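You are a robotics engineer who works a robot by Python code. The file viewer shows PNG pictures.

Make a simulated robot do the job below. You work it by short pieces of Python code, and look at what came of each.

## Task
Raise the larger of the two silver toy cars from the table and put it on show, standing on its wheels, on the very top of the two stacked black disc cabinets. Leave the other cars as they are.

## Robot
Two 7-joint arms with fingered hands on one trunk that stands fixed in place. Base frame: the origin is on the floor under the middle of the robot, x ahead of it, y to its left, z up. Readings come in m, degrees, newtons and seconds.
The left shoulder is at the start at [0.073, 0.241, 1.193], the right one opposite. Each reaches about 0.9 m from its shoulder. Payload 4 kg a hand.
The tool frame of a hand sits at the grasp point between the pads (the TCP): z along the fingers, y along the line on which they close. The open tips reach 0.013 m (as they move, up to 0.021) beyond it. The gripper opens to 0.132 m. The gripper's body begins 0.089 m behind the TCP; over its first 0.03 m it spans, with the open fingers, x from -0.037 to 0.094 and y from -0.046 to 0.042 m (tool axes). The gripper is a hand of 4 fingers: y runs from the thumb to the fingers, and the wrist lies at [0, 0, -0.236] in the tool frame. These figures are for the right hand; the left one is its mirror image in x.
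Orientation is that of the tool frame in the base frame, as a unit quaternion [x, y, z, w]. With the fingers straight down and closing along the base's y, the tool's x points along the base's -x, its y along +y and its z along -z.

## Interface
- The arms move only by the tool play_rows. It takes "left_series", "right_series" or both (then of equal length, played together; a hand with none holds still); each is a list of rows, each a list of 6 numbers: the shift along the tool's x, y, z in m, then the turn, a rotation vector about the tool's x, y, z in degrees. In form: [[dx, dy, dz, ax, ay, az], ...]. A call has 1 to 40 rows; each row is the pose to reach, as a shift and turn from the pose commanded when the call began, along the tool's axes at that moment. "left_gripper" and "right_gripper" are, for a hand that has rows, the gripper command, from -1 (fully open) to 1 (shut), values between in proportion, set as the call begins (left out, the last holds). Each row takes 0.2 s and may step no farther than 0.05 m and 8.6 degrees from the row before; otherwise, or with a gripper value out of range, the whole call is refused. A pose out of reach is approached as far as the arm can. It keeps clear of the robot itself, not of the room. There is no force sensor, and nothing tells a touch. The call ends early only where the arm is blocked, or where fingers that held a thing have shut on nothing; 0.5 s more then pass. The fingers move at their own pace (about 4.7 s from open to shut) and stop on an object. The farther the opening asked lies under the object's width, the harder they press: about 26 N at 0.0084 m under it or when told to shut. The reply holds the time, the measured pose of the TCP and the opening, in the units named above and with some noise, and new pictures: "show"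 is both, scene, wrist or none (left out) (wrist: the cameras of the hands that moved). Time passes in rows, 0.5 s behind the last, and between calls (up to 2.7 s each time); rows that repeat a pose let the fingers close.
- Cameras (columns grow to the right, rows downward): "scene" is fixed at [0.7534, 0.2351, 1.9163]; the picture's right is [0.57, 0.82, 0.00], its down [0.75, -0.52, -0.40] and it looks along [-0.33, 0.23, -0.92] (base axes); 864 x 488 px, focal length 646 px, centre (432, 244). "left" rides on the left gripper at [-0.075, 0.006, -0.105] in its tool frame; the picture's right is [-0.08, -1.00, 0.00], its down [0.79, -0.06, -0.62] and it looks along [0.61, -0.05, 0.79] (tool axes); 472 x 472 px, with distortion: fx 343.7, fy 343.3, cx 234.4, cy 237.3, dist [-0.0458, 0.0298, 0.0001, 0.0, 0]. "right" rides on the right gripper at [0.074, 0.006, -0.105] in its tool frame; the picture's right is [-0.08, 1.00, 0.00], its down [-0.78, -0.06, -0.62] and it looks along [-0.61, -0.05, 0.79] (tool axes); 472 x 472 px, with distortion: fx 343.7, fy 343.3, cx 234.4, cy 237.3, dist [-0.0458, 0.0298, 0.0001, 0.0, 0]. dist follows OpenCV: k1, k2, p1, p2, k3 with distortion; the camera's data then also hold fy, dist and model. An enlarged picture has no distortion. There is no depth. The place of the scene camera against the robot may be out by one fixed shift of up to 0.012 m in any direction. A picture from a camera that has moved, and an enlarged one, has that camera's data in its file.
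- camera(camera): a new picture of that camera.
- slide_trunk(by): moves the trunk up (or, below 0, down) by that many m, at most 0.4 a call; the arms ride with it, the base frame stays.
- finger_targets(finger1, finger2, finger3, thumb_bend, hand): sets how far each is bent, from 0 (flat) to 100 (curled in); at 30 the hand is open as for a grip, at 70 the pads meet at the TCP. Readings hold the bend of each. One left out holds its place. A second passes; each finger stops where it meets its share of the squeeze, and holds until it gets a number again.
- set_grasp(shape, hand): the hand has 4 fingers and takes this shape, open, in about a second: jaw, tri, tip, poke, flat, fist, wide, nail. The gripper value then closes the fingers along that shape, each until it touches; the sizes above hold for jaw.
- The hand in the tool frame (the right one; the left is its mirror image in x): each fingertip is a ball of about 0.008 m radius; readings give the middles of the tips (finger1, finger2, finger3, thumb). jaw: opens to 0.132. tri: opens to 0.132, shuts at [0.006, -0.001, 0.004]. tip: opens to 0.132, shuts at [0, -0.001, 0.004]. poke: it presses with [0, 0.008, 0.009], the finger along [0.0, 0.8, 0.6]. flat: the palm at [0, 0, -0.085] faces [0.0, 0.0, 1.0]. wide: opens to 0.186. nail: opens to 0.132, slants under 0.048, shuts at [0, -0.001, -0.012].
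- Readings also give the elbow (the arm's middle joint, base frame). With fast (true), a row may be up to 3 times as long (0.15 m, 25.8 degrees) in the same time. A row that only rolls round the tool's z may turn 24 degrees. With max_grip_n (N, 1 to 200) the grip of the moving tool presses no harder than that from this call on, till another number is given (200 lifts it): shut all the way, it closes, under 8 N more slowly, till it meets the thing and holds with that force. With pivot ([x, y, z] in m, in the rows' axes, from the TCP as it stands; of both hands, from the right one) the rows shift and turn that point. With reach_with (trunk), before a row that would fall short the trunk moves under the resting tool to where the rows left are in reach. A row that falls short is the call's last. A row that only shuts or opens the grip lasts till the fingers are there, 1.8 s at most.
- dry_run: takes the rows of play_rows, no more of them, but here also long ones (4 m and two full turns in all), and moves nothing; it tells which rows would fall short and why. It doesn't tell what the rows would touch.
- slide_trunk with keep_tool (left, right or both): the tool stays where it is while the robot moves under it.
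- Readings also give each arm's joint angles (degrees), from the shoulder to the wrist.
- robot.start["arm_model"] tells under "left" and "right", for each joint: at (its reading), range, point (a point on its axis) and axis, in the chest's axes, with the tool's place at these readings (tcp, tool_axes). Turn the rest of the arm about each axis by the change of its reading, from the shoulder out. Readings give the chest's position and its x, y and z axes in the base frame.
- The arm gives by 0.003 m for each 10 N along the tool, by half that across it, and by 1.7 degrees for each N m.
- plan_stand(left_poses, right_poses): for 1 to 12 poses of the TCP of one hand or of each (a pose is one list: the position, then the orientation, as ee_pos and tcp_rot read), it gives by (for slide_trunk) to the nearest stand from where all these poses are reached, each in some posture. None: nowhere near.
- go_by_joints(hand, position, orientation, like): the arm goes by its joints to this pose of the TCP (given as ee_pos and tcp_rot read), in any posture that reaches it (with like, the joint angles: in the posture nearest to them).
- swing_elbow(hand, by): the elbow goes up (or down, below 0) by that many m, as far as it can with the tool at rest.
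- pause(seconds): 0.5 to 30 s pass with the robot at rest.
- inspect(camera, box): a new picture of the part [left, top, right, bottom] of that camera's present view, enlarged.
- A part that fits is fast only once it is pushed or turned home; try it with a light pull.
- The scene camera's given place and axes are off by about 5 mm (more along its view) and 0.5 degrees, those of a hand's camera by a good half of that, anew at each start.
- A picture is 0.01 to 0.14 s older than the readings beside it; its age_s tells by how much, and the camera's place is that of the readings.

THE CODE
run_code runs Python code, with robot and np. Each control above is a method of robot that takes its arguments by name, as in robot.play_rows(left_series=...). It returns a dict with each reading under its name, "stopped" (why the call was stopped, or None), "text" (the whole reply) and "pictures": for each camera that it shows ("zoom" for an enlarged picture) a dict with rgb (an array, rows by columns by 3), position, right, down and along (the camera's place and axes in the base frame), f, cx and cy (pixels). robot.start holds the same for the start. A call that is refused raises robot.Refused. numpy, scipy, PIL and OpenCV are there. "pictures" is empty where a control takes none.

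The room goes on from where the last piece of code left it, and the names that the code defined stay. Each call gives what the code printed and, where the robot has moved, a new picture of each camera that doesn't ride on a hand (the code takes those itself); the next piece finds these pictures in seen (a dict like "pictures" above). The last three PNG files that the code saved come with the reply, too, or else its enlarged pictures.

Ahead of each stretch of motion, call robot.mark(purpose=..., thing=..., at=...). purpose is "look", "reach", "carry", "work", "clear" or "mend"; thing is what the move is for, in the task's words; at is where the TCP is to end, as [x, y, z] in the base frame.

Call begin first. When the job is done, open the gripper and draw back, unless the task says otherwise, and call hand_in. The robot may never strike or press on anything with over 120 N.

Request:
begin()

```text
The code runs in /workdir/runs/start0.
time_s: 0.0
left_ee_pos: [0.3893, 0.5038, 1.2956]
left_tcp_rot: [0.0, 1.0, 0.0, -0.001]
left_width: 0.1316
left_shape: jaw
left_bend: [30.0, 30.0, 30.0, 30.0]
left_fingertips: [[-0.0222, 0.0741, 0.005], [0.0005, 0.074, 0.0053], [0.0231, 0.0736, 0.0055], [-0.0005, -0.076, 0.0042]]
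left_joint angles: [164.1, -4.2, -58.9, 83.5, 19.9, -88.8, 32.8]
left_elbow: [0.2101, 0.2436, 1.5071]
right_ee_pos: [0.4588, 0.0335, 1.2936]
right_tcp_rot: [0.0, 1.0, 0.001, 0.0]
right_width: 0.1318
right_shape: jaw
right_bend: [30.0, 30.0, 30.0, 30.0]
right_fingertips: [[0.0234, 0.0735, 0.0049], [0.0, 0.0737, 0.0057], [-0.023, 0.0741, 0.0047], [0.0001, -0.0748, 0.0033]]
right_joint angles: [158.9, -3.9, 50.6, 67.8, -17.6, -92.1, -42.3]
right_elbow: [0.2399, -0.1919, 1.4901]
trunk travel left (down, up): [-0.206, 0.145]
chest position: [0.0534, 0.0008, 1.1948]
chest axes: [[0.9962, 0.0004, -0.0871], [-0.0004, 1.0, 0.0], [0.0871, 0.0, 0.9962]]
at 0 s; pictures: scene
```

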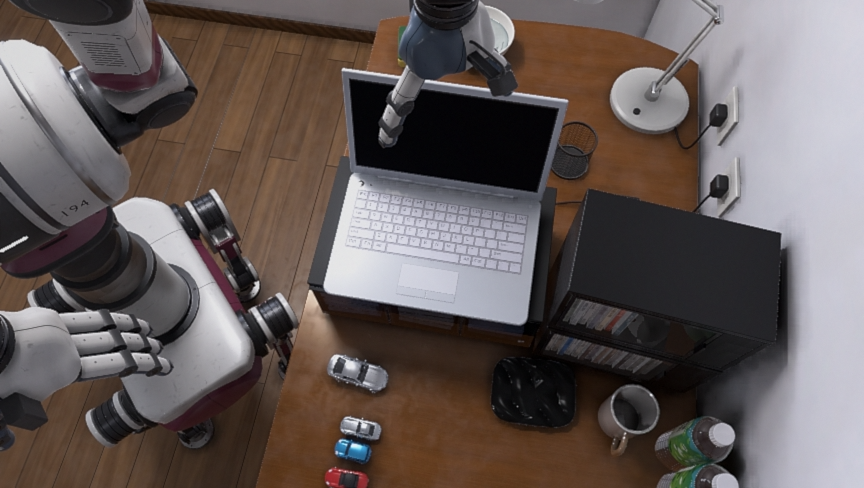

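```python
from PIL import Image
import json
print(robot.start.keys())
s=robot.start['pictures']['scene']
print({k:v for k,v in s.items() if k!='rgb'})
print(robot.start['arm_model'])
L=robot.camera(camera='left'); R=robot.camera(camera='right')
for n,r in (('left',L),('right',R)):
    p=r['pictures'][n]
    print({k:v for k,v in p.items() if k!='rgb'})
    Image.fromarray(p['rgb']).resize((944,944),Image.LANCZOS).save(n+'.png')
z=robot.inspect(camera='scene',box=[290,330,430,488])
print({k:v for k,v in z['pictures']['zoom'].items() if k!='rgb'}, z['pictures']['zoom']['rgb'].shape)
Image.fromarray(z['pictures']['zoom']['rgb']).save('z.png')
```

```text
dict_keys(['stopped', 'text', 'time_s', 'left_ee_pos', 'left_tcp_rot', 'left_width', 'left_shape', 'left_bend', 'left_fingertips', 'left_joint angles', 'left_elbow', 'right_ee_pos', 'right_tcp_rot', 'right_width', 'right_shape', 'right_bend', 'right_fingertips', 'right_joint angles', 'right_elbow', 'trunk travel left (down, up)', 'chest position', 'chest axes', 'pictures', 'arm_model'])
{'position': array([0.7534, 0.2351, 1.9163]), 'right': array([0.5706, 0.8212, 0.    ]), 'down': array([ 0.7516, -0.5223, -0.403 ]), 'along': array([-0.3309,  0.2299, -0.9152]), 'f': 646.0, 'cx': 432.0, 'cy': 244.0, 'age_s': 0.116}
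{'left': {'at': [164.13, -4.15, -58.87, 83.49, 19.89, -88.84, 32.84], 'range': [[-66.0, 170.0], [-23.0, 147.0], [-147.0, 147.0], [2.0, 144.0], [-164.0, 164.0], [-115.0, 115.0], [-172.0, 172.0]], 'point': [[0.02, 0.1702, 0.0], [0.02, 0.2412, 0.0], [0.0481, 0.2337, 0.0988], [0.1292, 0.2423, 0.3268], [0.1906, 0.3223, 0.3588], [0.3074, 0.5033, 0.3648], [0.3122, 0.5033, 0.31]], 'axis': [[0.0, -1.0, 0.0], [-0.9619, 0.0, 0.2734], [-0.2727, 0.0724, -0.9594], [-0.8131, 0.5156, 0.2701], [-0.5418, -0.8401, -0.0275], [0.837, -0.5422, 0.0734], [-0.0876, -0.0003, 0.9962]], 'slides': [False, False, False, False, False, False, False], 'tcp': [0.3281, 0.5034, 0.1293], 'tool_axes': [[-0.9962, 0.0, -0.0876], [-0.0001, 1.0, 0.0003], [0.0876, 0.0003, -0.9962]]}, 'right': {'at': [158.86, -3.9, 50.61, 67.78, -17.57, -92.07, -42.29], 'range': [[-66.0, 170.0], [-23.0, 147.0], [-147.0, 147.0], [2.0, 144.0], [-164.0, 164.0], [-115.0, 115.0], [-172.0, 172.0]], 'point': [[0.02, -0.1702, 0.0], [0.02, -0.2412, 0.0], [0.057, -0.2342, 0.0958], [0.1609, -0.1944, 0.3109], [0.232, -0.1264, 0.3499], [0.3756, 0.0329, 0.3703], [0.3804, 0.033, 0.3155]], 'axis': [[0.0, -1.0, 0.0], [0.9327, 0.0, -0.3606], [0.3597, 0.0681, 0.9306], [-0.7364, 0.6331, 0.2384], [0.6664, 0.7395, 0.0947], [0.7372, -0.6726, 0.0645], [0.0872, 0.0, -0.9962]], 'slides': [False, False, False, False, False, False, False], 'tcp': [0.3962, 0.033, 0.1349], 'tool_axes': [[-0.9962, -0.0003, -0.0872], [-0.0003, 1.0, 0.0], [0.0872, 0.0, -0.9962]]}}
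{'position': array([0.466 , 0.5094, 1.399 ]), 'right': array([ 7.85e-02, -9.97e-01, -8.00e-04]), 'down': array([-0.7854, -0.0623,  0.6159]), 'along': array([-0.6141, -0.0477, -0.7878]), 'f': 343.7, 'cx': 234.4, 'cy': 237.3, 'fy': 343.3, 'dist': array([-0.0458,  0.0298,  0.0001,  0.    ,  0.    ]), 'model': 'radial', 'age_s': 0.119}
{'position': array([0.3847, 0.0393, 1.3982]), 'right': array([7.620e-02, 9.971e-01, 6.000e-04]), 'down': array([ 0.7851, -0.0604,  0.6164]), 'along': array([ 0.6146, -0.0465, -0.7875]), 'f': 343.7, 'cx': 234.4, 'cy': 237.3, 'fy': 343.3, 'dist': array([-0.0458,  0.0298,  0.0001,  0.    ,  0.    ]), 'model': 'radial', 'age_s': 0.105}
{'position': array([0.7534, 0.2351, 1.9163]), 'right': array([0.5706, 0.8212, 0.    ]), 'down': array([ 0.7516, -0.5223, -0.403 ]), 'along': array([-0.3309,  0.2299, -0.9152]), 'f': 1995.1, 'cx': 654.4, 'cy': -265.6, 'age_s': 0.116} (488, 864, 3)
at 0 s; pictures: left.png, right.png, z.png
```

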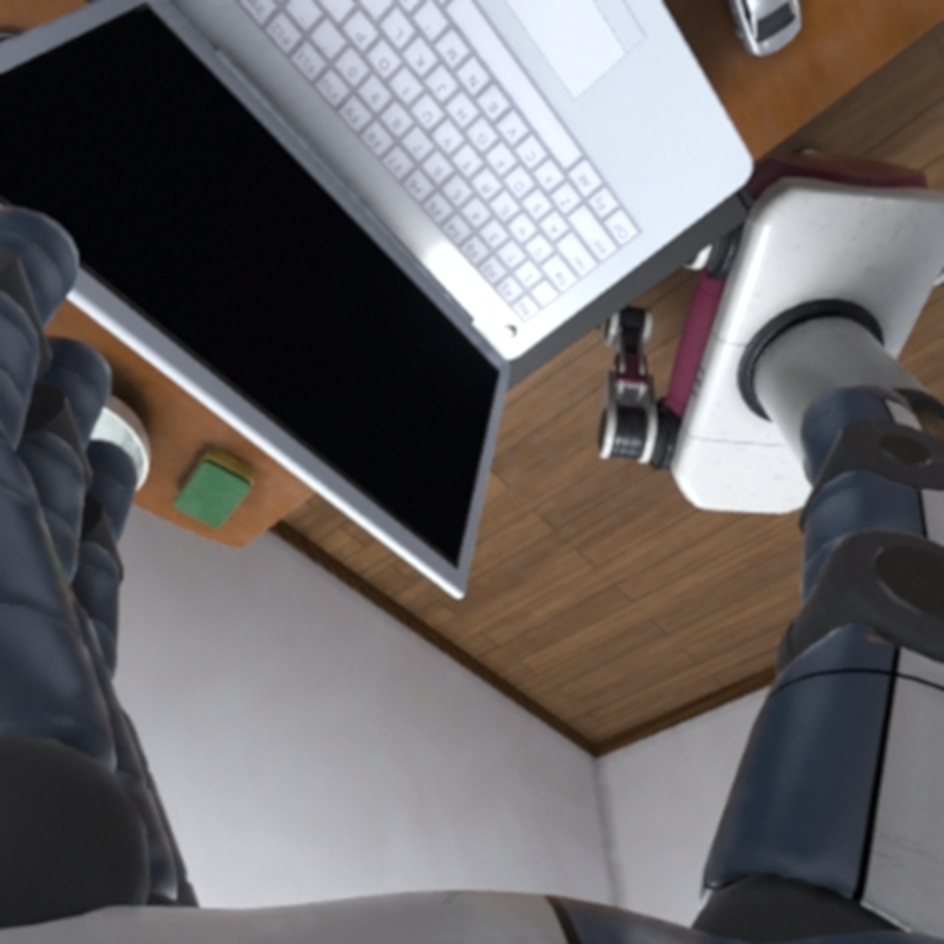

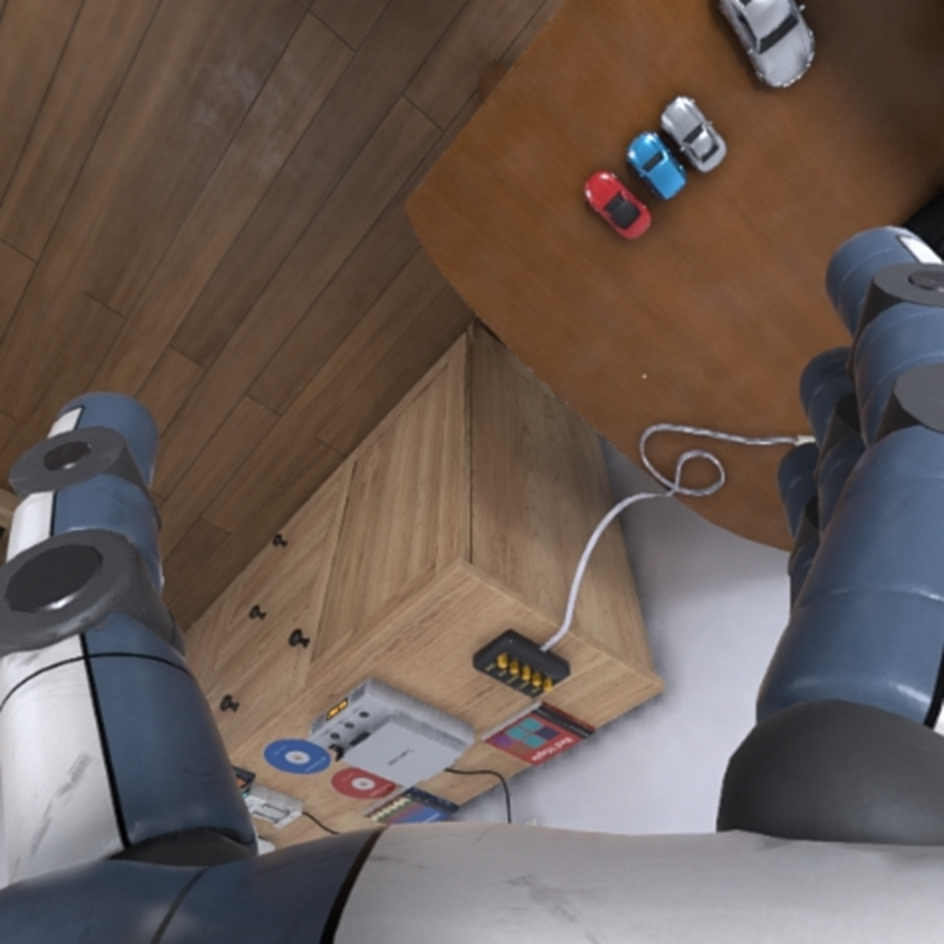

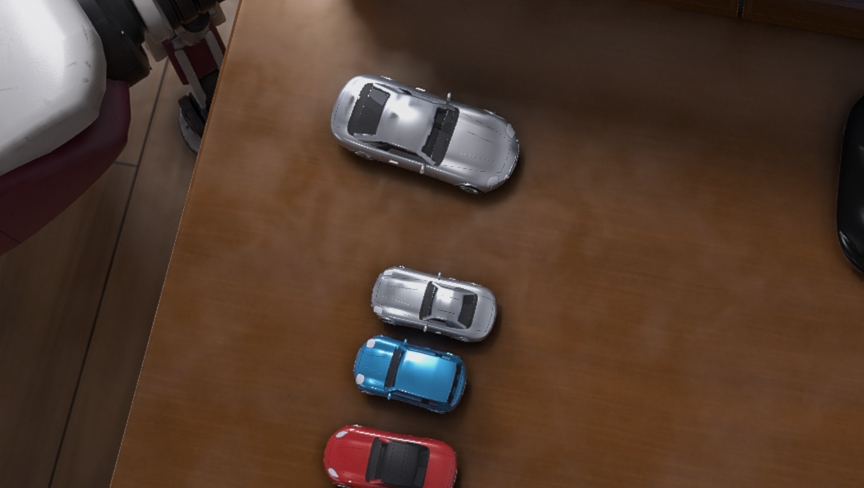

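```python
import cv2
from scipy.spatial.transform import Rotation as Rot
def ray(p,u,v):
    if 'dist' in p and p.get('dist') is not None:
        K=np.array([[p['f'],0,p['cx']],[0,p.get('fy',p['f']),p['cy']],[0,0,1.]])
        x,y=cv2.undistortPoints(np.array([[[u,v]]],float),K,np.array(p['dist'],float))[0,0]
    else:
        x=(u-p['cx'])/p['f']; y=(v-p['cy'])/p.get('fy',p['f'])
    d=np.array(p['along'])+x*np.array(p['right'])+y*np.array(p['down'])
    return np.array(p['position']),d/np.linalg.norm(d)
def onz(p,u,v,z):
    o,d=ray(p,u,v); return o+d*(z-o[2])/d[2]
def tri(*rs):
    A=np.zeros((3,3));b=np.zeros(3)
    for o,d in rs:
        M=np.eye(3)-np.outer(d,d);A+=M;b+=M@o
    X=np.linalg.solve(A,b)
    return X,[float(np.linalg.norm(np.cross(X-o,d))) for o,d in rs]
def proj(p,X):
    v=np.array(X)-p['position']; z=v@p['along']; x=v@p['right']/z; y=v@p['down']/z
    if p.get('dist') is not None:
        k=p['dist'];r2=x*x+y*y;f=1+k[0]*r2+k[1]*r2*r2; x*=f;y*=f
    return np.array([p['cx']+p['f']*x,p['cy']+p.get('fy',p['f'])*y])
def zoom(cam,box,name):
    p=robot.inspect(camera=cam,box=box)['pictures']['zoom']
    Image.fromarray(p['rgb']).save(name); print(name,p['rgb'].shape,p['f'],p['cx'],p['cy'])
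    return p
np.set_printoptions(precision=4,suppress=True)
S0=s; L0=L['pictures']['left'];R0=R['pictures']['right']
zs=zoom('scene',[300,340,420,408],'zs.png')
zr=zoom('right',[290,0,420,130],'zr.png')
zl=zoom('left',[340,0,430,90],'zl.png')
```

```text
zs.png (488, 864, 3) 4635.7 948.7 -688.9
zr.png (472, 472, 3) 1211.7 -195.6 852.8
zl.png (472, 472, 3) 1749.3 -542.4 1230.8
at 0 s; pictures: zs.png, zr.png, zl.png
```

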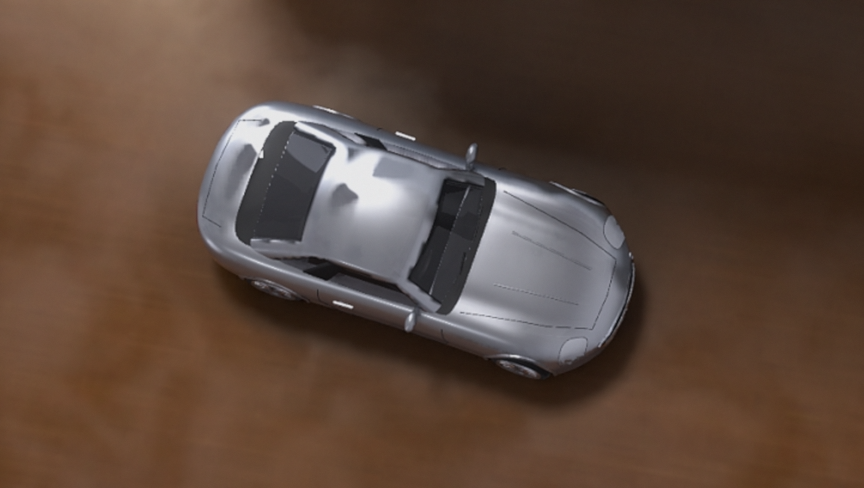

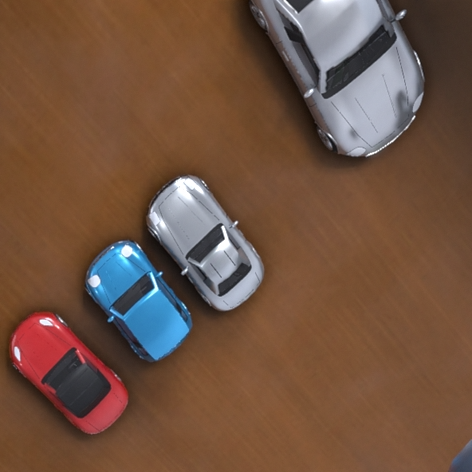

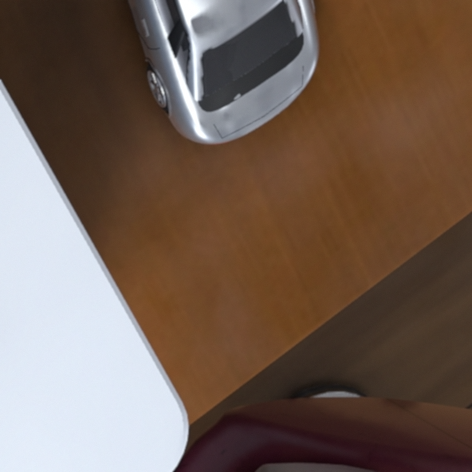

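```python
for n,a,b in [('mirL',(472,155),(401,15)),('mirR',(410,321),(309,93)),('hlL',(614,232),(418,102)),('hlR',(572,350),(357,152)),('wheelFR',(520,368),(326,139)),('wheelRR',(274,290),(258,17))]:
    print(n,tri(ray(zs,*a),ray(zr,*b)))
for n,a,b in [('trunkL',(240,120),(219,138)),('trunkR',(203,217),(303,88)),('handleL',(405,135),(145,30))]:
    print(n,tri(ray(zs,*a),ray(zl,*b)))
zc=zoom('scene',[520,170,800,400],'zc.png')
zc2=zoom('scene',[290,230,570,390],'zc2.png')
```

```text
mirL (array([0.448 , 0.2991, 0.7387]), [0.005759127629031942, 0.00575912762903193])
mirR (array([0.475 , 0.2636, 0.7375]), [0.005717378492435767, 0.0057173784924359474])
hlL (array([0.4837, 0.3187, 0.7292]), [0.005463237906363103, 0.00546323790636307])
hlR (array([0.5027, 0.2939, 0.7289]), [0.0059018080158590195, 0.005901808015859045])
wheelFR (array([0.4973, 0.2809, 0.7208]), [0.00591314657949566, 0.005913146579495619])
wheelRR (array([0.445 , 0.2395, 0.7239]), [0.005917960879290824, 0.005917960879290782])
trunkL (array([0.411 , 0.2531, 0.7265]), [0.004399275834348854, 0.004399275834348783])
trunkR (array([0.4272, 0.2318, 0.7281]), [0.003801919491203995, 0.003801919491204002])
handleL (array([0.4381, 0.2864, 0.7254]), [0.004034692161049496, 0.004034692161049521])
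zc.png (488, 864, 3) 1370.5 -51.8 157.0
zc2.png (488, 864, 3) 1970.2 438.1 42.7
at 0 s; pictures: zc.png, zc2.png
```

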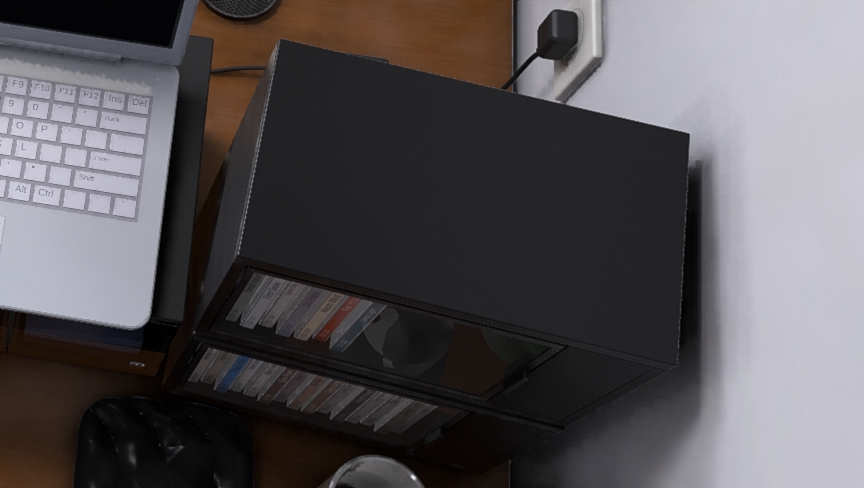

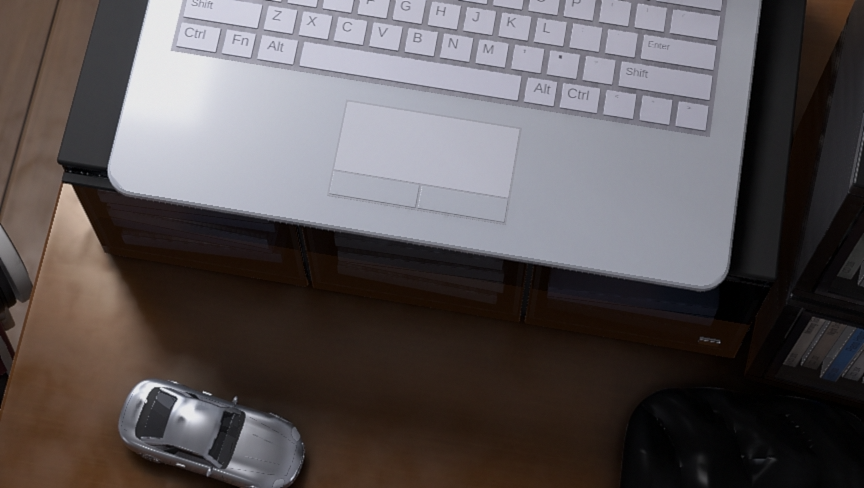

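```python
def zoomg(cam,box,name,g=0.5):
    p=robot.inspect(camera=cam,box=box)['pictures']['zoom']
    im=(255*(p['rgb']/255.)**g).astype(np.uint8)
    Image.fromarray(im).save(name); print(name,p['rgb'].shape,p['f'],p['cx'],p['cy'])
    return p
za=zoomg('scene',[500,275,660,365],'za.png',0.45)
zb=zoomg('scene',[640,315,800,405],'zb.png',0.45)
zd=zoomg('scene',[520,170,800,400],'zd.png',0.45)
```

```text
za.png (488, 864, 3) 3488.2 -367.2 -166.4
zb.png (488, 864, 3) 3488.2 -1123.2 -382.4
zd.png (488, 864, 3) 1370.5 -51.8 157.0
at 0 s; pictures: za.png, zb.png, zd.png
```

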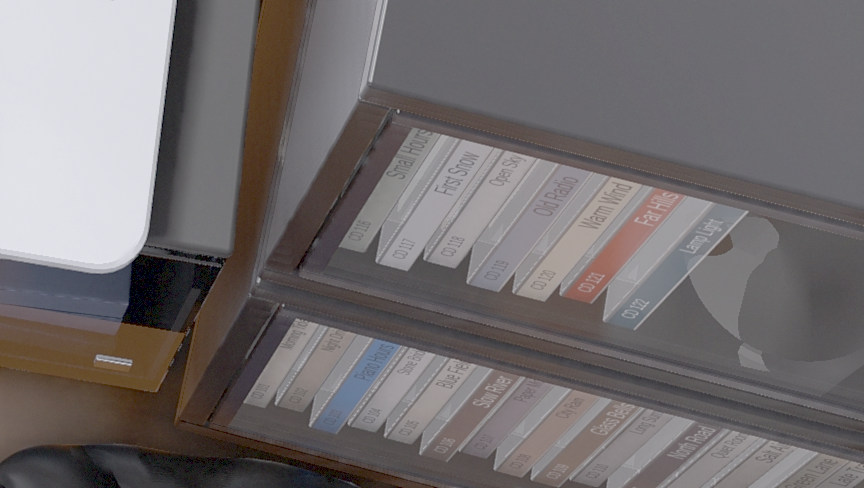

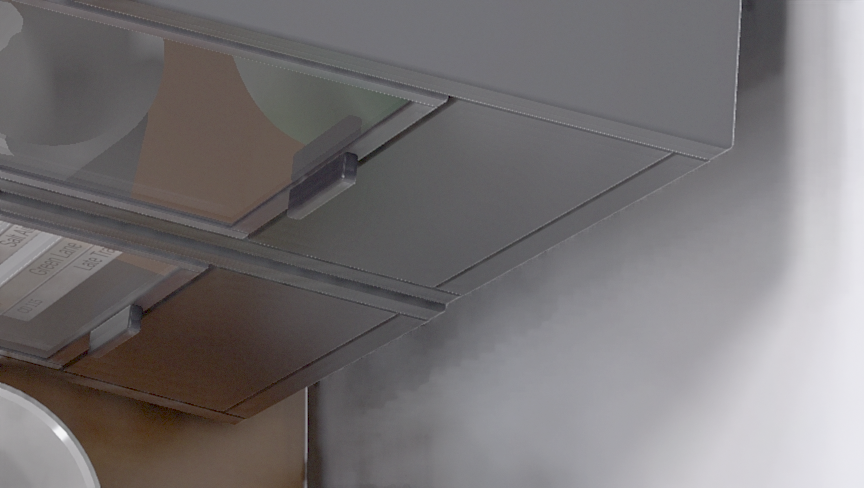

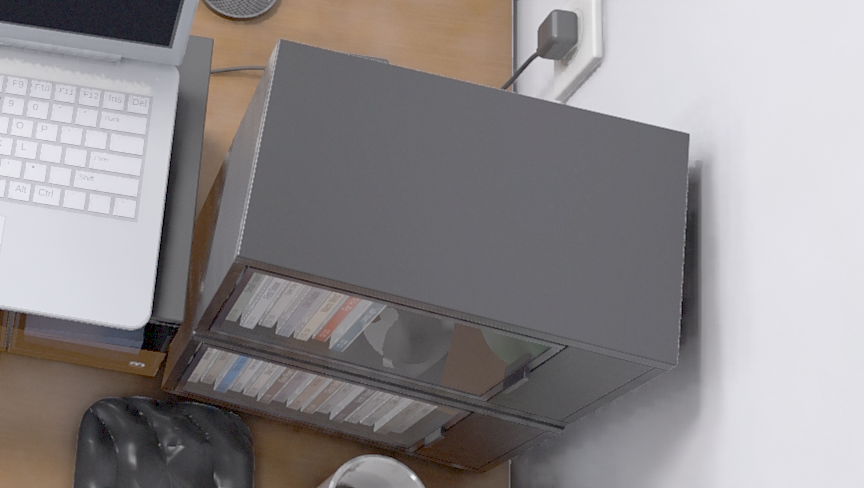

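```python
for zt in (0.705,0.715):
    BL=onz(za,177,424,zt); BR=onz(zb,237,423,zt)
    print('bottom',BL,BR,np.linalg.norm(BL-BR))
    for n,B,p,uv in [('L',BL,za,(366,86)),('R',BR,zb,(733,147)),('Lm',BL,za,(254,286)),('Rm',BR,zb,(446,304))]:
        print(n,tri((B,np.array([0,0,1.])),ray(p,*uv)))
for z in (1.02,1.04,1.06):
    c=[onz(zd,*uv,z) for uv in [(239,257),(678,365),(689,133),(280,40)]]
    print(z,c,[np.linalg.norm(c[i]-c[i-1]) for i in range(4)])
ze=zoom('scene',[330,55,580,215],'ze.png')
zf=zoom('scene',[300,170,560,330],'zf.png')
p=robot.inspect(camera='left',box=[180,0,400,220])['pictures']['zoom']; zg=p
Image.fromarray(p['rgb']).resize((944,944),Image.LANCZOS).save('zg.png')
```

```text
bottom [0.6122 0.5672 0.705 ] [0.8317 0.7511 0.705 ] 0.2863763272668093
L (array([0.6116, 0.567 , 1.0577]), [0.0006124871773044484, 0.0006124871773045959])
R (array([0.8307, 0.7513, 1.0584]), [0.001003447107469081, 0.0010034471074692475])
Lm (array([0.6119, 0.5671, 0.8753]), [0.0003175684132054182, 0.00031756841320529464])
Rm (array([0.8308, 0.7512, 0.8823]), [0.0008310582934685236, 0.0008310582934685508])
bottom [0.6133 0.5645 0.715 ] [0.831  0.7469 0.715 ] 0.2840121208169884
L (array([0.6128, 0.5642, 1.0648]), [0.0006074307323503096, 0.0006074307323503138])
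R (array([0.83  , 0.747 , 1.0655]), [0.0009951630563879233, 0.0009951630563880109])
Lm (array([0.613 , 0.5643, 0.8839]), [0.000314946697584132, 0.00031494669758402784])
Rm (array([0.8302, 0.747 , 0.8908]), [0.0008241974143018672, 0.0008241974143017581])
1.02 [array([0.6063, 0.5824, 1.02  ]), array([0.8333, 0.7748, 1.02  ]), array([0.7182, 0.9091, 1.02  ]), array([0.492 , 0.7167, 1.02  ])] [np.float64(0.17642103293848824), np.float64(0.29752191522085336), np.float64(0.17685165064108885), np.float64(0.297009819109057)]
1.04 [array([0.6096, 0.5747, 1.04  ]), array([0.8315, 0.7628, 1.04  ]), array([0.719 , 0.8941, 1.04  ]), array([0.4978, 0.706 , 1.04  ])] [np.float64(0.172484381528503), np.float64(0.2908830238848976), np.float64(0.1729053904460405), np.float64(0.29038235466391443)]
1.06 [array([0.6129, 0.5669, 1.06  ]), array([0.8297, 0.7507, 1.06  ]), array([0.7198, 0.879 , 1.06  ]), array([0.5036, 0.6952, 1.06  ])] [np.float64(0.16854773011851773), np.float64(0.2842441325489421), np.float64(0.16895913025099224), np.float64(0.28375489021877215)]
ze.png (488, 864, 3) 1970.2 361.9 576.5
zf.png (488, 864, 3) 1970.2 438.1 225.7
at 0 s; pictures: ze.png, zf.png, zg.png
```

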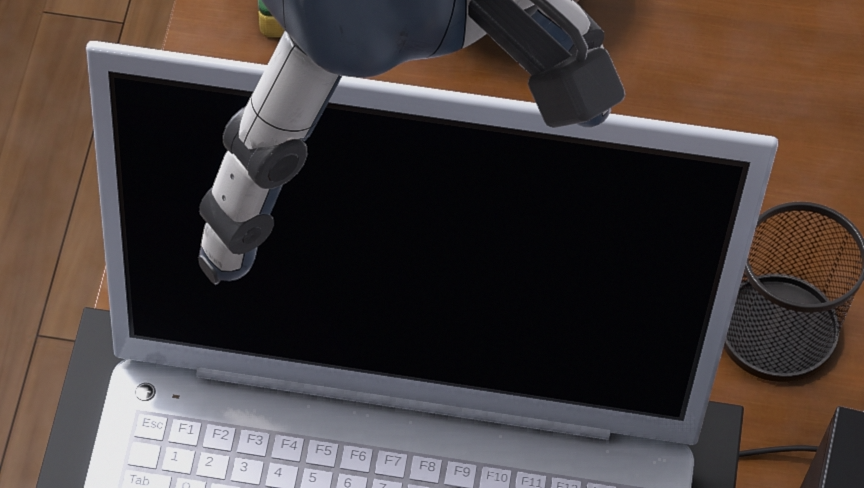

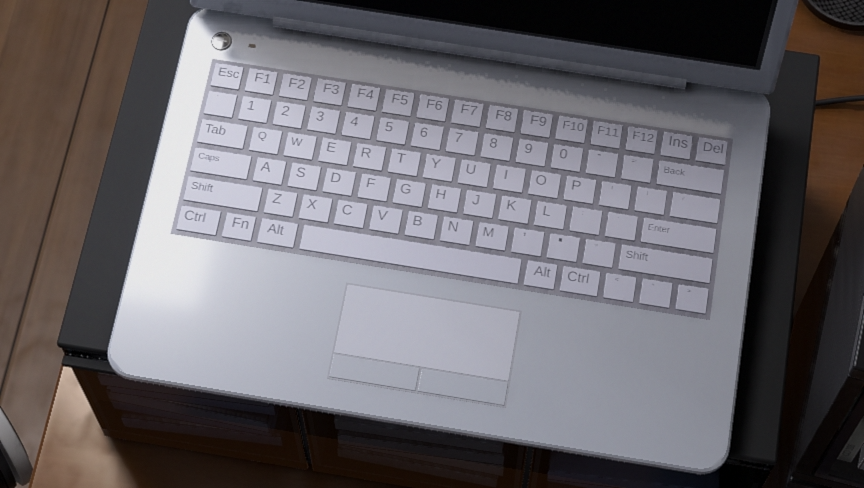

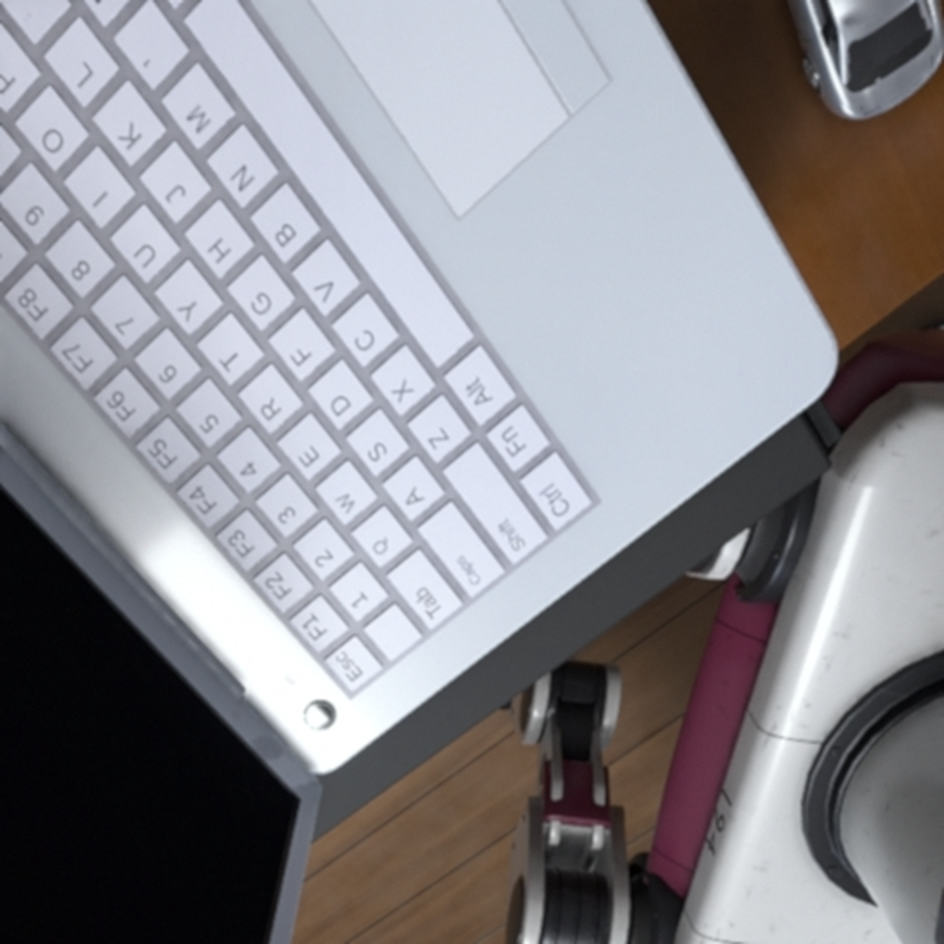

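```python
from scipy.optimize import least_squares
def h(u,v): return ((u+.5)/2-.5,(v+.5)/2-.5)
st=robot.start
def T(r,hand): return np.array(r[hand+'_ee_pos']),Rot.from_quat(r[hand+'_tcp_rot'])
def adj(p,cam,x):
    i={'s':0,'l':6,'r':12}[cam]
    B=np.array([p['right'],p['down'],p['along']]).T
    q=dict(p); q['position']=np.array(p['position'])+B@x[i:i+3]
    B2=B@Rot.from_rotvec(x[i+3:i+6]).as_matrix()
    q['right'],q['down'],q['along']=B2.T
    return q
obs={
'mirL':[('s',zs,(472,155)),('r',zr,(401,15))],
'mirR':[('s',zs,(410,321)),('r',zr,(309,93))],
'hlL':[('s',zs,(614,232)),('r',zr,(418,102))],
'hlR':[('s',zs,(572,350)),('r',zr,(357,152))],
'wFR':[('s',zs,(520,368)),('r',zr,(326,139))],
'wRR':[('s',zs,(274,290)),('r',zr,(258,17))],
'trL':[('s',zs,(240,120)),('l',zl,(219,138))],
'trR':[('s',zs,(203,217)),('l',zl,(303,88))],
'haL':[('s',zs,(405,135)),('l',zl,(145,30))],
'esc':[('s',zf,(213,59)),('l',zg,h(352,697))],
'ctrl':[('s',zf,(171,234)),('l',zg,h(601,501))],
'tp1':[('s',zf,(346,284)),('l',zg,h(459,218))],
'tp2':[('s',zf,(328,377)),('l',zg,h(612,79))],
'pw':[('s',zf,(221,41)),('l',zg,h(320,714))],
'sTL':[('s',ze,(109,71)),('l',L0,h(458,568))],
'sBL':[('s',ze,(133,335)),('l',L0,h(501,369))],
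'sBR':[('s',ze,(683,418)),('l',L0,h(145,3))],
}
pl,Rl=T(st,'left'); pr,Rr=T(st,'right')
th=pl+Rl.apply(st['left_fingertips'][3])
print('thumb',th,proj(ze,th))
for f in st['right_fingertips']: print(proj(S0,pr+Rr.apply(f)))
known=[]
def BA(obs,known,verbose=True):
    names=list(obs)
    X0=np.array([tri(*[ray(p,*uv) for c,p,uv in obs[n]])[0] for n in names])
    sig=np.array([.008,.008,.010]+[np.radians(.4)]*3+([.002,.002,.003]+[np.radians(.25)]*3)*2)
    def f(x):
        r=list(x[:18]/sig)
        for i,n in enumerate(names):
            X=x[18+3*i:21+3*i]
            for c,p,uv in obs[n]:
                r+=list((proj(adj(p,c,x),X)-uv)/p['f']/(0.0007 if c=='s' else 0.0015))
        for c,p,uv,X,sg in known:
            r+=list((proj(adj(p,c,x),X)-uv)/p['f']/sg)
        return np.array(r)
    o=least_squares(f,np.r_[np.zeros(18),X0.ravel()],x_scale=0.01)
    C=np.linalg.inv(o.jac.T@o.jac); sd=np.sqrt(np.diag(C))
    P={n:o.x[18+3*i:21+3*i] for i,n in enumerate(names)}
    if verbose:
        print('cost',o.cost,o.x[:18].reshape(6,3))
        for i,n in enumerate(names): print(n,P[n],sd[18+3*i:21+3*i])
    return o.x[:18],P
xa,P=BA(obs,known)
zh=zoom('scene',[80,300,200,390],'zh.png')
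zi=zoom('scene',[360,100,440,160],'zi.png')
for f in st['right_fingertips']: print(proj(zh,pr+Rr.apply(f)),proj(adj(zh,'s',xa),pr+Rr.apply(f)))
print(proj(zi,th),proj(adj(zi,'s',xa),th))
```

```text
thumb [0.3898 0.4278 1.2914] [230.2115 249.8846]
[147.1355 324.2565]
[157.6296 343.0116]
[167.6745 361.3022]
[ 11.5005 430.4509]
cost 4.422419357698474 [[ 0.0032  0.0027  0.014 ]
 [ 0.0029  0.0045  0.003 ]
 [-0.0007  0.0013 -0.0003]
 [-0.0018 -0.0002 -0.0009]
 [-0.0008  0.0006  0.0019]
 [-0.0031 -0.0033 -0.0006]]
mirL [0.4496 0.3064 0.7214] [0.0031 0.0038 0.0109]
mirR [0.4771 0.27   0.7218] [0.0029 0.0036 0.0109]
hlL [0.486  0.3255 0.714 ] [0.003  0.0038 0.0106]
hlR [0.5051 0.3002 0.7146] [0.0029 0.0037 0.0106]
wFR [0.4996 0.2871 0.7061] [0.003  0.0037 0.0109]
wRR [0.4464 0.246  0.706 ] [0.0031 0.0036 0.0117]
trL [0.4138 0.2616 0.7411] [0.0039 0.0034 0.0099]
trR [0.4295 0.2407 0.7424] [0.0038 0.0036 0.0098]
haL [0.44   0.2938 0.7384] [0.0037 0.0032 0.0098]
esc [0.2346 0.4492 0.9106] [0.0052 0.0027 0.008 ]
ctrl [0.3097 0.3727 0.9019] [0.0043 0.0027 0.0075]
tp1 [0.3902 0.4358 0.9009] [0.0035 0.0026 0.0074]
tp2 [0.4292 0.3977 0.9005] [0.0033 0.0026 0.0073]
pw [0.2258 0.4598 0.9079] [0.0054 0.0027 0.0082]
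sTL [0.1779 0.4944 1.121 ] [0.0058 0.0025 0.0054]
sBL [0.2099 0.4665 0.9418] [0.0056 0.0027 0.0078]
sBR [0.4248 0.6931 0.9305] [0.0034 0.0047 0.0086]
zh.png (488, 864, 3) 3502.5 2015.3 -303.6
zi.png (488, 864, 3) 5253.8 692.3 1171.2
[470.8141 131.5369] [400.5592 142.5114]
[527.7112 233.2237] [458.5854 246.4974]
[582.1732 332.392 ] [514.0033 347.9608]
[-264.5756  707.3045] [-359.5413  736.7508]
[341.1353 300.2366] [284.5062 280.5576]
at 0 s; pictures: zh.png, zi.png
```

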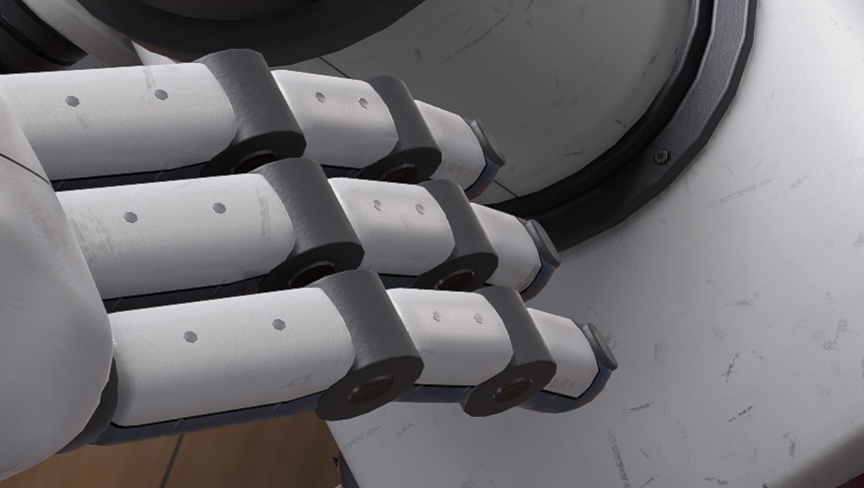

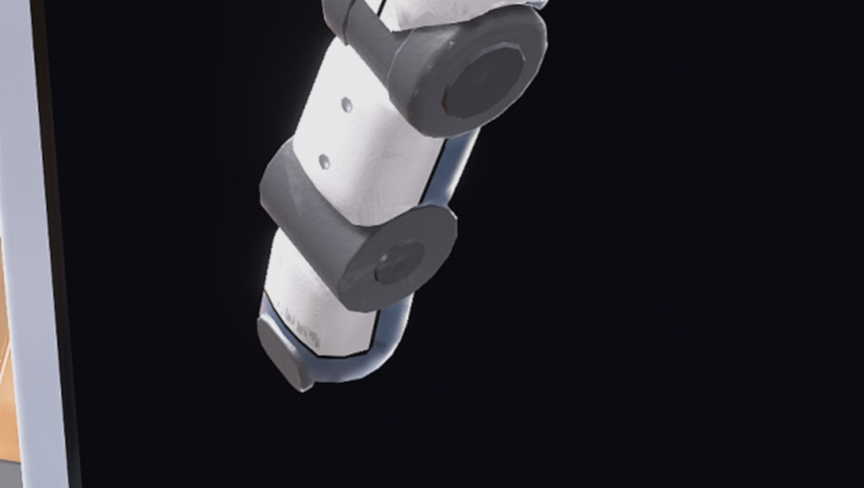

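```python
ft=[pr+Rr.apply(f) for f in st['right_fingertips']]
known=[('s',zi,(333,318),th,0.002),('s',zh,(457,160),ft[0],0.004),('s',zh,(510,262),ft[1],0.004),('s',zh,(565,365),ft[2],0.004)]
def BA(obs,known,eq=[],verbose=True):
    names=list(obs)
    X0=np.array([tri(*[ray(p,*uv) for c,p,uv in obs[n]])[0] for n in names])
    sig=np.array([.008,.008,.010]+[np.radians(.4)]*3+([.002,.002,.003]+[np.radians(.25)]*3)*2)
    def f(x):
        r=list(x[:18]/sig)
        P={n:x[18+3*i:21+3*i] for i,n in enumerate(names)}
        for n in names:
            for c,p,uv in obs[n]:
                r+=list((proj(adj(p,c,x),P[n])-uv)/p['f']/(0.0007 if c=='s' else 0.002))
        for c,p,uv,X,sg in known:
            r+=list((proj(adj(p,c,x),X)-uv)/p['f']/sg)
        for a,b,dz,sg in eq: r.append((P[a][2]-P[b][2]-dz)/sg)
        return np.array(r)
    o=least_squares(f,np.r_[np.zeros(18),X0.ravel()],x_scale=0.01)
    C=np.linalg.inv(o.jac.T@o.jac); sd=np.sqrt(np.diag(C))
    P={n:o.x[18+3*i:21+3*i] for i,n in enumerate(names)}
    if verbose:
        print('cost',o.cost,o.x[:18].reshape(6,3))
        for i,n in enumerate(names): print(n,P[n],sd[18+3*i:21+3*i])
    return o.x[:18],P
eq=[('mirL','haL',0.004,0.002),('mirL','trL',0.002,0.003),('esc','tp2',0,0.002),('ctrl','tp1',0,0.002),('sBL','sBR',0,0.002)]
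xa,P=BA(obs,known,eq)
for k in known: print(proj(adj(k[1],'s',xa),k[3]),k[2])
```

```text
cost 9.353482497755065 [[-0.0032 -0.0039  0.0068]
 [-0.0012  0.0057  0.0022]
 [-0.0003  0.0037  0.0014]
 [-0.006  -0.0015  0.0011]
 [-0.0011  0.0008  0.0022]
 [-0.0038 -0.0042 -0.0011]]
mirL [0.4492 0.301  0.7323] [0.0023 0.0022 0.0063]
mirR [0.4763 0.265  0.7328] [0.0023 0.0022 0.0071]
hlL [0.4852 0.3203 0.7239] [0.0023 0.0023 0.0071]
hlR [0.5042 0.2951 0.7245] [0.0023 0.0022 0.0071]
wFR [0.4988 0.2821 0.7164] [0.0023 0.0023 0.0072]
wRR [0.4462 0.241  0.7183] [0.0024 0.0022 0.0075]
trL [0.4068 0.2568 0.7305] [0.0024 0.0022 0.0065]
trR [0.4229 0.2356 0.732 ] [0.0025 0.0022 0.0068]
haL [0.4337 0.2896 0.7282] [0.0024 0.0022 0.0064]
esc [0.2225 0.4479 0.8976] [0.0031 0.0023 0.0052]
ctrl [0.3017 0.3698 0.895 ] [0.0025 0.0019 0.0051]
tp1 [0.3836 0.4337 0.895 ] [0.0022 0.002  0.0051]
tp2 [0.4235 0.3952 0.8965] [0.002  0.0019 0.005 ]
pw [0.2157 0.4584 0.8993] [0.0036 0.0023 0.0065]
sTL [0.1655 0.4939 1.1148] [0.0035 0.0021 0.0043]
sBL [0.1986 0.4653 0.9326] [0.0033 0.0023 0.0053]
sBR [0.4206 0.6912 0.9323] [0.0022 0.0035 0.0054]
[328.8382 314.1104] (333, 318)
[449.3445 157.5583] (457, 160)
[507.4122 260.6481] (510, 262)
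[563.0052 361.2658] (565, 365)
at 0 s; pictures: none, as the robot has not moved
```

```python
A=lambda p: adj(p,'s',xa)
zt=0.709
BL=onz(A(za),177,424,zt); BR=onz(A(zb),237,423,zt)
print(tri((BL,np.array([0,0,1.])),ray(A(za),366,86)),tri((BR,np.array([0,0,1.])),ray(A(zb),733,147)))
ztop=1.06
cab=np.array([onz(A(zd),*uv,ztop) for uv in [(239,257),(678,365),(689,133),(280,40)]]); print(cab,cab.mean(0))
rear=onz(A(zs),207,170,0.722); front=onz(A(zs),628,305,0.719); print(rear,front,(rear+front)/2,np.linalg.norm(front-rear),np.degrees(np.arctan2(*(front-rear)[[1,0]])))
hL=onz(A(zs),405,135,0.728);hR=onz(A(zs),342,305,0.728);print(hL,hR,np.linalg.norm(hL-hR),np.degrees(np.arctan2(*(hL-hR)[[1,0]]))-90)
lap=[onz(A(zc2),*uv,0.895) for uv in [(125,193),(705,290)]];print('laptop front',lap)
stand=[onz(A(zc2),*uv,zt) for uv in [(105,250),(737,358)]];print('stand bottom',stand)
z0=z if isinstance(z,dict) else None
print('small car',onz(A(S0),361,428,0.72))
def ori(yaw,tilt):
    # fingers down, leaning by tilt toward heading yaw
    return Rot.from_euler('z',yaw,degrees=True)*Rot.from_euler('y',-tilt,degrees=True)*Rot.from_quat([0,1,0,0])
print(ori(38,20).as_matrix())
cc=cab.mean(0); u=(cab[1]-cab[0]);u/=np.linalg.norm(u)
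for tilt in (0,10,15,20,30):
  for back in (0,0.03,0.05):
    g=[0.456,0.277,0.724]+list(ori(38,tilt).as_quat())
    p=list(cc-back*u+[0,0,0.015])+list(ori(40,tilt).as_quat())
    p2=list(cc-back*u+[0,0,0.07])+list(ori(40,tilt).as_quat())
    r=robot.plan_stand(left_poses=[g,p,p2]); print(tilt,back,r['text'])
```

```text
(array([0.6104, 0.5694, 1.0581]), [0.0013503059957145733, 0.0013503059957146362]) (array([0.8291, 0.7525, 1.0585]), [0.001511292092381409, 0.0015112920923814272])
[[0.611  0.5693 1.06  ]
 [0.8276 0.7521 1.06  ]
 [0.7186 0.8804 1.06  ]
 [0.5028 0.6975 1.06  ]] [0.665  0.7248 1.06  ]
[0.4108 0.243  0.722 ] [0.5018 0.3133 0.719 ] [0.4563 0.2781 0.7205] 0.11502467029391296 37.661849279200084
[0.434  0.2897 0.728 ] [0.4619 0.253  0.728 ] 0.04605635506057794 37.29766538580421
laptop front [array([0.3592, 0.3046, 0.895 ]), array([0.5835, 0.5299, 0.895 ])]
stand bottom [array([0.3138, 0.2867, 0.709 ]), array([0.5997, 0.5728, 0.709 ])]
small car [0.5429 0.2298 0.72  ]
[[-0.7405 -0.6157  0.2695]
 [-0.5785  0.788   0.2106]
 [-0.342   0.     -0.9397]]
0 0 by: None
0 0.03 by: None
0 0.05 by: None
10 0 by: None
10 0.03 by: None
10 0.05 by: None
15 0 by: None
15 0.03 by: None
15 0.05 by: None
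20 0 by: None
20 0.03 by: None
20 0.05 by: None
30 0 by: None
30 0.03 by: -0.1
30 0.05 by: -0.1
at 0 s; pictures: scene
```

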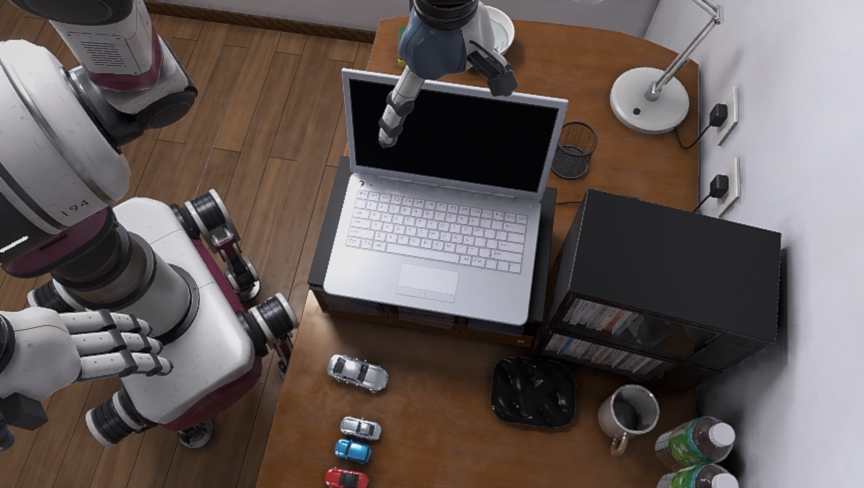

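```python
for tilt in (0,10,15,20,25,30,35,40):
  out=[]
  for back in (0,0.02,0.04,0.06,0.08,0.10):
    p=list(cc-back*u+[0,0,0.015])+list(ori(40,tilt).as_quat())
    p2=list(cc-back*u+[0,0,0.05])+list(ori(40,tilt).as_quat())
    r=robot.plan_stand(left_poses=[p,p2]); out.append(r['by'])
  g=[0.456,0.277,0.724]+list(ori(38,tilt).as_quat())
  print(tilt,out,'grasp',robot.plan_stand(left_poses=[g])['by'])
def rel(p0,R0,p,R):
    return list(R0.inv().apply(np.array(p)-p0))+list((R0.inv()*R).as_rotvec(degrees=True))
rows=[rel(pl,Rl,[0.47,0.26,0.95],ori(38,30)),rel(pl,Rl,[0.456,0.277,0.724],ori(38,30)),rel(pl,Rl,[0.5,0.3,1.1],ori(38,30)),rel(pl,Rl,cc-0.05*u+[0,0,0.06],ori(40,30)),rel(pl,Rl,cc-0.05*u+[0,0,0.015],ori(40,30))]
r=robot.dry_run(left_series=rows);print(r)
```

```text
0 [None, None, None, None, None, None] grasp 0.0
10 [None, None, None, None, None, None] grasp 0.0
15 [None, None, None, None, -0.1, -0.1] grasp 0.0
20 [None, None, None, -0.1, -0.1, -0.1] grasp 0.0
25 [None, None, -0.1, -0.1, -0.1, -0.1] grasp 0.0
30 [None, -0.1, -0.1, -0.1, -0.1, -0.1] grasp 0.0
35 [-0.1, -0.1, -0.1, -0.1, -0.1, -0.1] grasp 0.0
40 [-0.1, -0.1, -0.1, -0.1, -0.1, 0.0] grasp 0.0
{'stopped': None, 'text': "left hand would fall short: row 1, 2 (row 1: the arm would meet the robot's body; short by 0.273 m and 31.0 degrees; another posture of the arm reaches the last pose; with reach_with the robot looks for a place from which the rows are in reach)\nleft fingertips at the last pose, as now bent (base frame): [[0.598, 0.763, 1.082], [0.583, 0.751, 1.071], [0.568, 0.738, 1.059], [0.679, 0.635, 1.072]]", 'left hand would fall short': "row 1, 2 (row 1: the arm would meet the robot's body; short by 0.273 m and 31.0 degrees; another posture of the arm reaches the last pose; with reach_with the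 robot looks for a place from which the rows are in reach)", 'left fingertips at the last pose, as now bent (base frame)': [[0.598, 0.763, 1.082], [0.583, 0.751, 1.071], [0.568, 0.738, 1.059], [0.679, 0.635, 1.072]], 'pictures': {}}
at 0 s; pictures: scene
```

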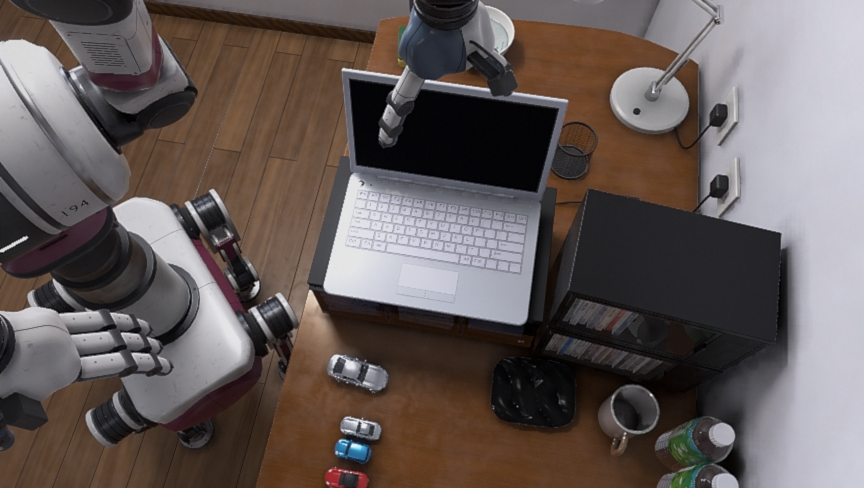

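```python
def dr(wps,p0=None,R0=None):
    p0=pl if p0 is None else p0; R0=Rl if R0 is None else R0
    r=robot.dry_run(left_series=[rel(p0,R0,p,R) for p,R in wps])
    return r['text'].split('\nleft fingertips')[0]
for tilt in (0,10,15,20,25,30):
  for back in (0.0,0.04,0.07):
    print(tilt,back,dr([(cc-back*u+[0,0,0.05],ori(40,tilt)),(cc-back*u+[0,0,0.02],ori(40,tilt))]))
for tilt in (0,10,20,30):
  print('grasp',tilt,dr([([0.5,0.30,1.05],ori(38,tilt)),([0.48,0.25,0.88],ori(38,tilt)),([0.456,0.277,0.73],ori(38,tilt))]))
```

```text
0 0.0 left hand would fall short: row 1, 2 (row 1: the arm is stretched; short by 0.161 m and 16.0 degrees; no clear posture reaches the last pose from here; with reach_with the robot looks for a place from which the rows are in reach)
0 0.04 left hand would fall short: row 1, 2 (row 1: the arm is stretched; short by 0.111 m and 12.0 degrees; no clear posture reaches the last pose from here; it does with the tool turned by [19.0, -23.0, 0.0] degrees about the base axes; with reach_with the robot looks for a place from which the rows are in reach)
0 0.07 left hand would fall short: row 1, 2 (row 1: the arm is stretched; short by 0.072 m and 9.0 degrees; no clear posture reaches the last pose from here; it does with the tool turned by [19.0, -23.0, 0.0] degrees about the base axes; with reach_with the robot looks for a place from which the rows are in reach)
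10 0.0 left hand would fall short: row 1, 2 (row 1: the arm is stretched; short by 0.119 m and 12.0 degrees; no clear posture reaches the last pose from here; with reach_with the robot looks for a place from which the rows are in reach)
10 0.04 left hand would fall short: row 1, 2 (row 1: the arm is stretched; short by 0.062 m and 7.0 degrees; no clear posture reaches the last pose from here; it does with the tool turned by [19.0, -23.0, 0.0] degrees about the base axes; with reach_with the robot looks for a place from which the rows are in reach)
10 0.07 left hand would fall short: row 1 (row 1: the arm is stretched; short by 0.013 m and 1.0 degrees; the last pose is in reach with the trunk moved by -0.05 m; with reach_with the robot looks for a place from which the rows are in reach)
15 0.0 left hand would fall short: row 1, 2 (row 1: the arm is stretched; short by 0.094 m and 10.0 degrees; no clear posture reaches the last pose from here; it does with the tool turned by [19.0, -23.0, 0.0] degrees about the base axes; with reach_with the robot looks for a place from which the rows are in reach)
15 0.04 left hand would fall short: row 1, 2 (row 1: the arm is stretched; short by 0.03 m and 3.0 degrees; the last pose is in reach with the trunk moved by -0.1 m; with reach_with the robot looks for a place from which the rows are in reach)
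15 0.07 every row is in reach
20 0.0 left hand would fall short: row 1, 2 (row 1: the arm is stretched; short by 0.062 m and 7.0 degrees; no clear posture reaches the last pose from here; it does with the tool turned by [19.0, -23.0, 0.0] degrees about the base axes; with reach_with the robot looks for a place from which the rows are in reach)
20 0.04 every row is in reach
20 0.07 every row is in reach
25 0.0 left hand would fall short: row 1, 2 (row 1: the arm is stretched; short by 0.029 m and 3.0 degrees; the last pose is in reach with the trunk moved by -0.05 m; with reach_with the robot looks for a place from which the rows are in reach)
25 0.04 every row is in reach
25 0.07 every row is in reach
30 0.0 every row is in reach
30 0.04 every row is in reach
30 0.07 every row is in reach
grasp 0 every row is in reach
grasp 10 every row is in reach
grasp 20 left hand would fall short: row 1, 2 (row 1: the arm would meet the robot's body; short by 0.181 m and 23.0 degrees; another posture of the arm reaches the last pose; with reach_with the robot looks for a place from which the rows are in reach)
grasp 30 left hand would fall short: row 1, 2, 3 (row 1: the arm would meet the robot's body; short by 0.204 m and 30.0 degrees; another posture of the arm reaches the last pose; with reach_with the robot looks for a place from which the rows are in reach)
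at 0 s; pictures: scene
```

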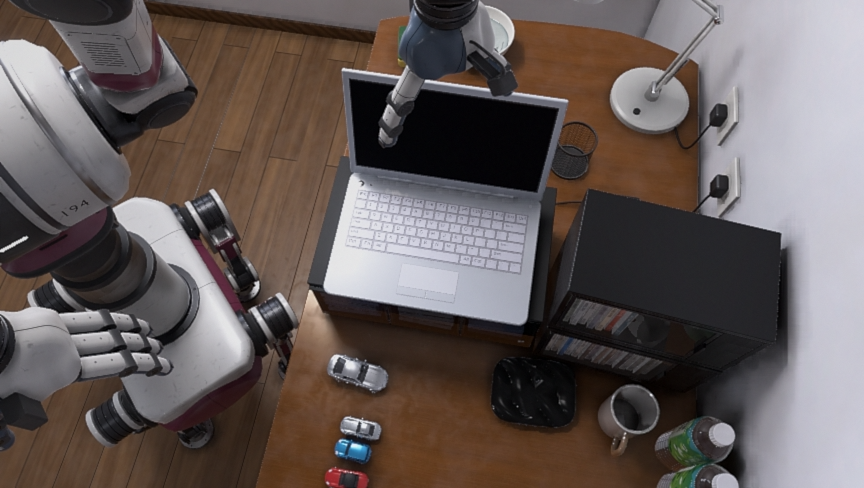

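```python
car=np.array([0.456,0.278,0.728]); yaw=37.5
n=np.array([-0.707,0.707,0]); a=np.array([np.cos(np.radians(yaw)),np.sin(np.radians(yaw)),0])
for tilt in (22,25,28):
  for name,wp in {
   'A':[([0.46,0.34,1.08],ori(22,5)),(car-0.015*n+[0,0,0.2],ori(yaw,14)),(car-0.005*n+[0,0,0.10],ori(yaw,tilt)),(car,ori(yaw,tilt))],
   'B':[([0.46,0.34,1.08],ori(22,0)),(car-0.015*n+[0,0,0.2],ori(yaw,5)),(car-0.005*n+[0,0,0.08],ori(yaw,20)),(car,ori(yaw,tilt))],
   'C':[([0.48,0.36,1.08],ori(22,5)),(car+0.04*a-0.015*n+[0,0,0.2],ori(yaw,14)),(car+0.02*a-0.005*n+[0,0,0.10],ori(yaw,tilt)),(car,ori(yaw,tilt))],
  }.items():
    wp2=wp+[(car+[0,0,0.06],ori(yaw,tilt)),(car+0.06*a-0.01*n+[0,0,0.23],ori(yaw,tilt)),([0.58,0.47,1.12],ori(39,tilt)),(cc-0.045*u+[0,0,0.06],ori(40,tilt)),(cc-0.045*u+[0,0,0.02],ori(40,tilt))]
    print(tilt,name,dr(wp),'|',dr(wp2))
```

```text
22 A every row is in reach | every row is in reach
22 B every row is in reach | every row is in reach
22 C every row is in reach | every row is in reach
25 A every row is in reach | every row is in reach
25 B every row is in reach | every row is in reach
25 C every row is in reach | every row is in reach
28 A every row is in reach | every row is in reach
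28 B every row is in reach | every row is in reach
28 C every row is in reach | every row is in reach
at 0 s; pictures: scene
```

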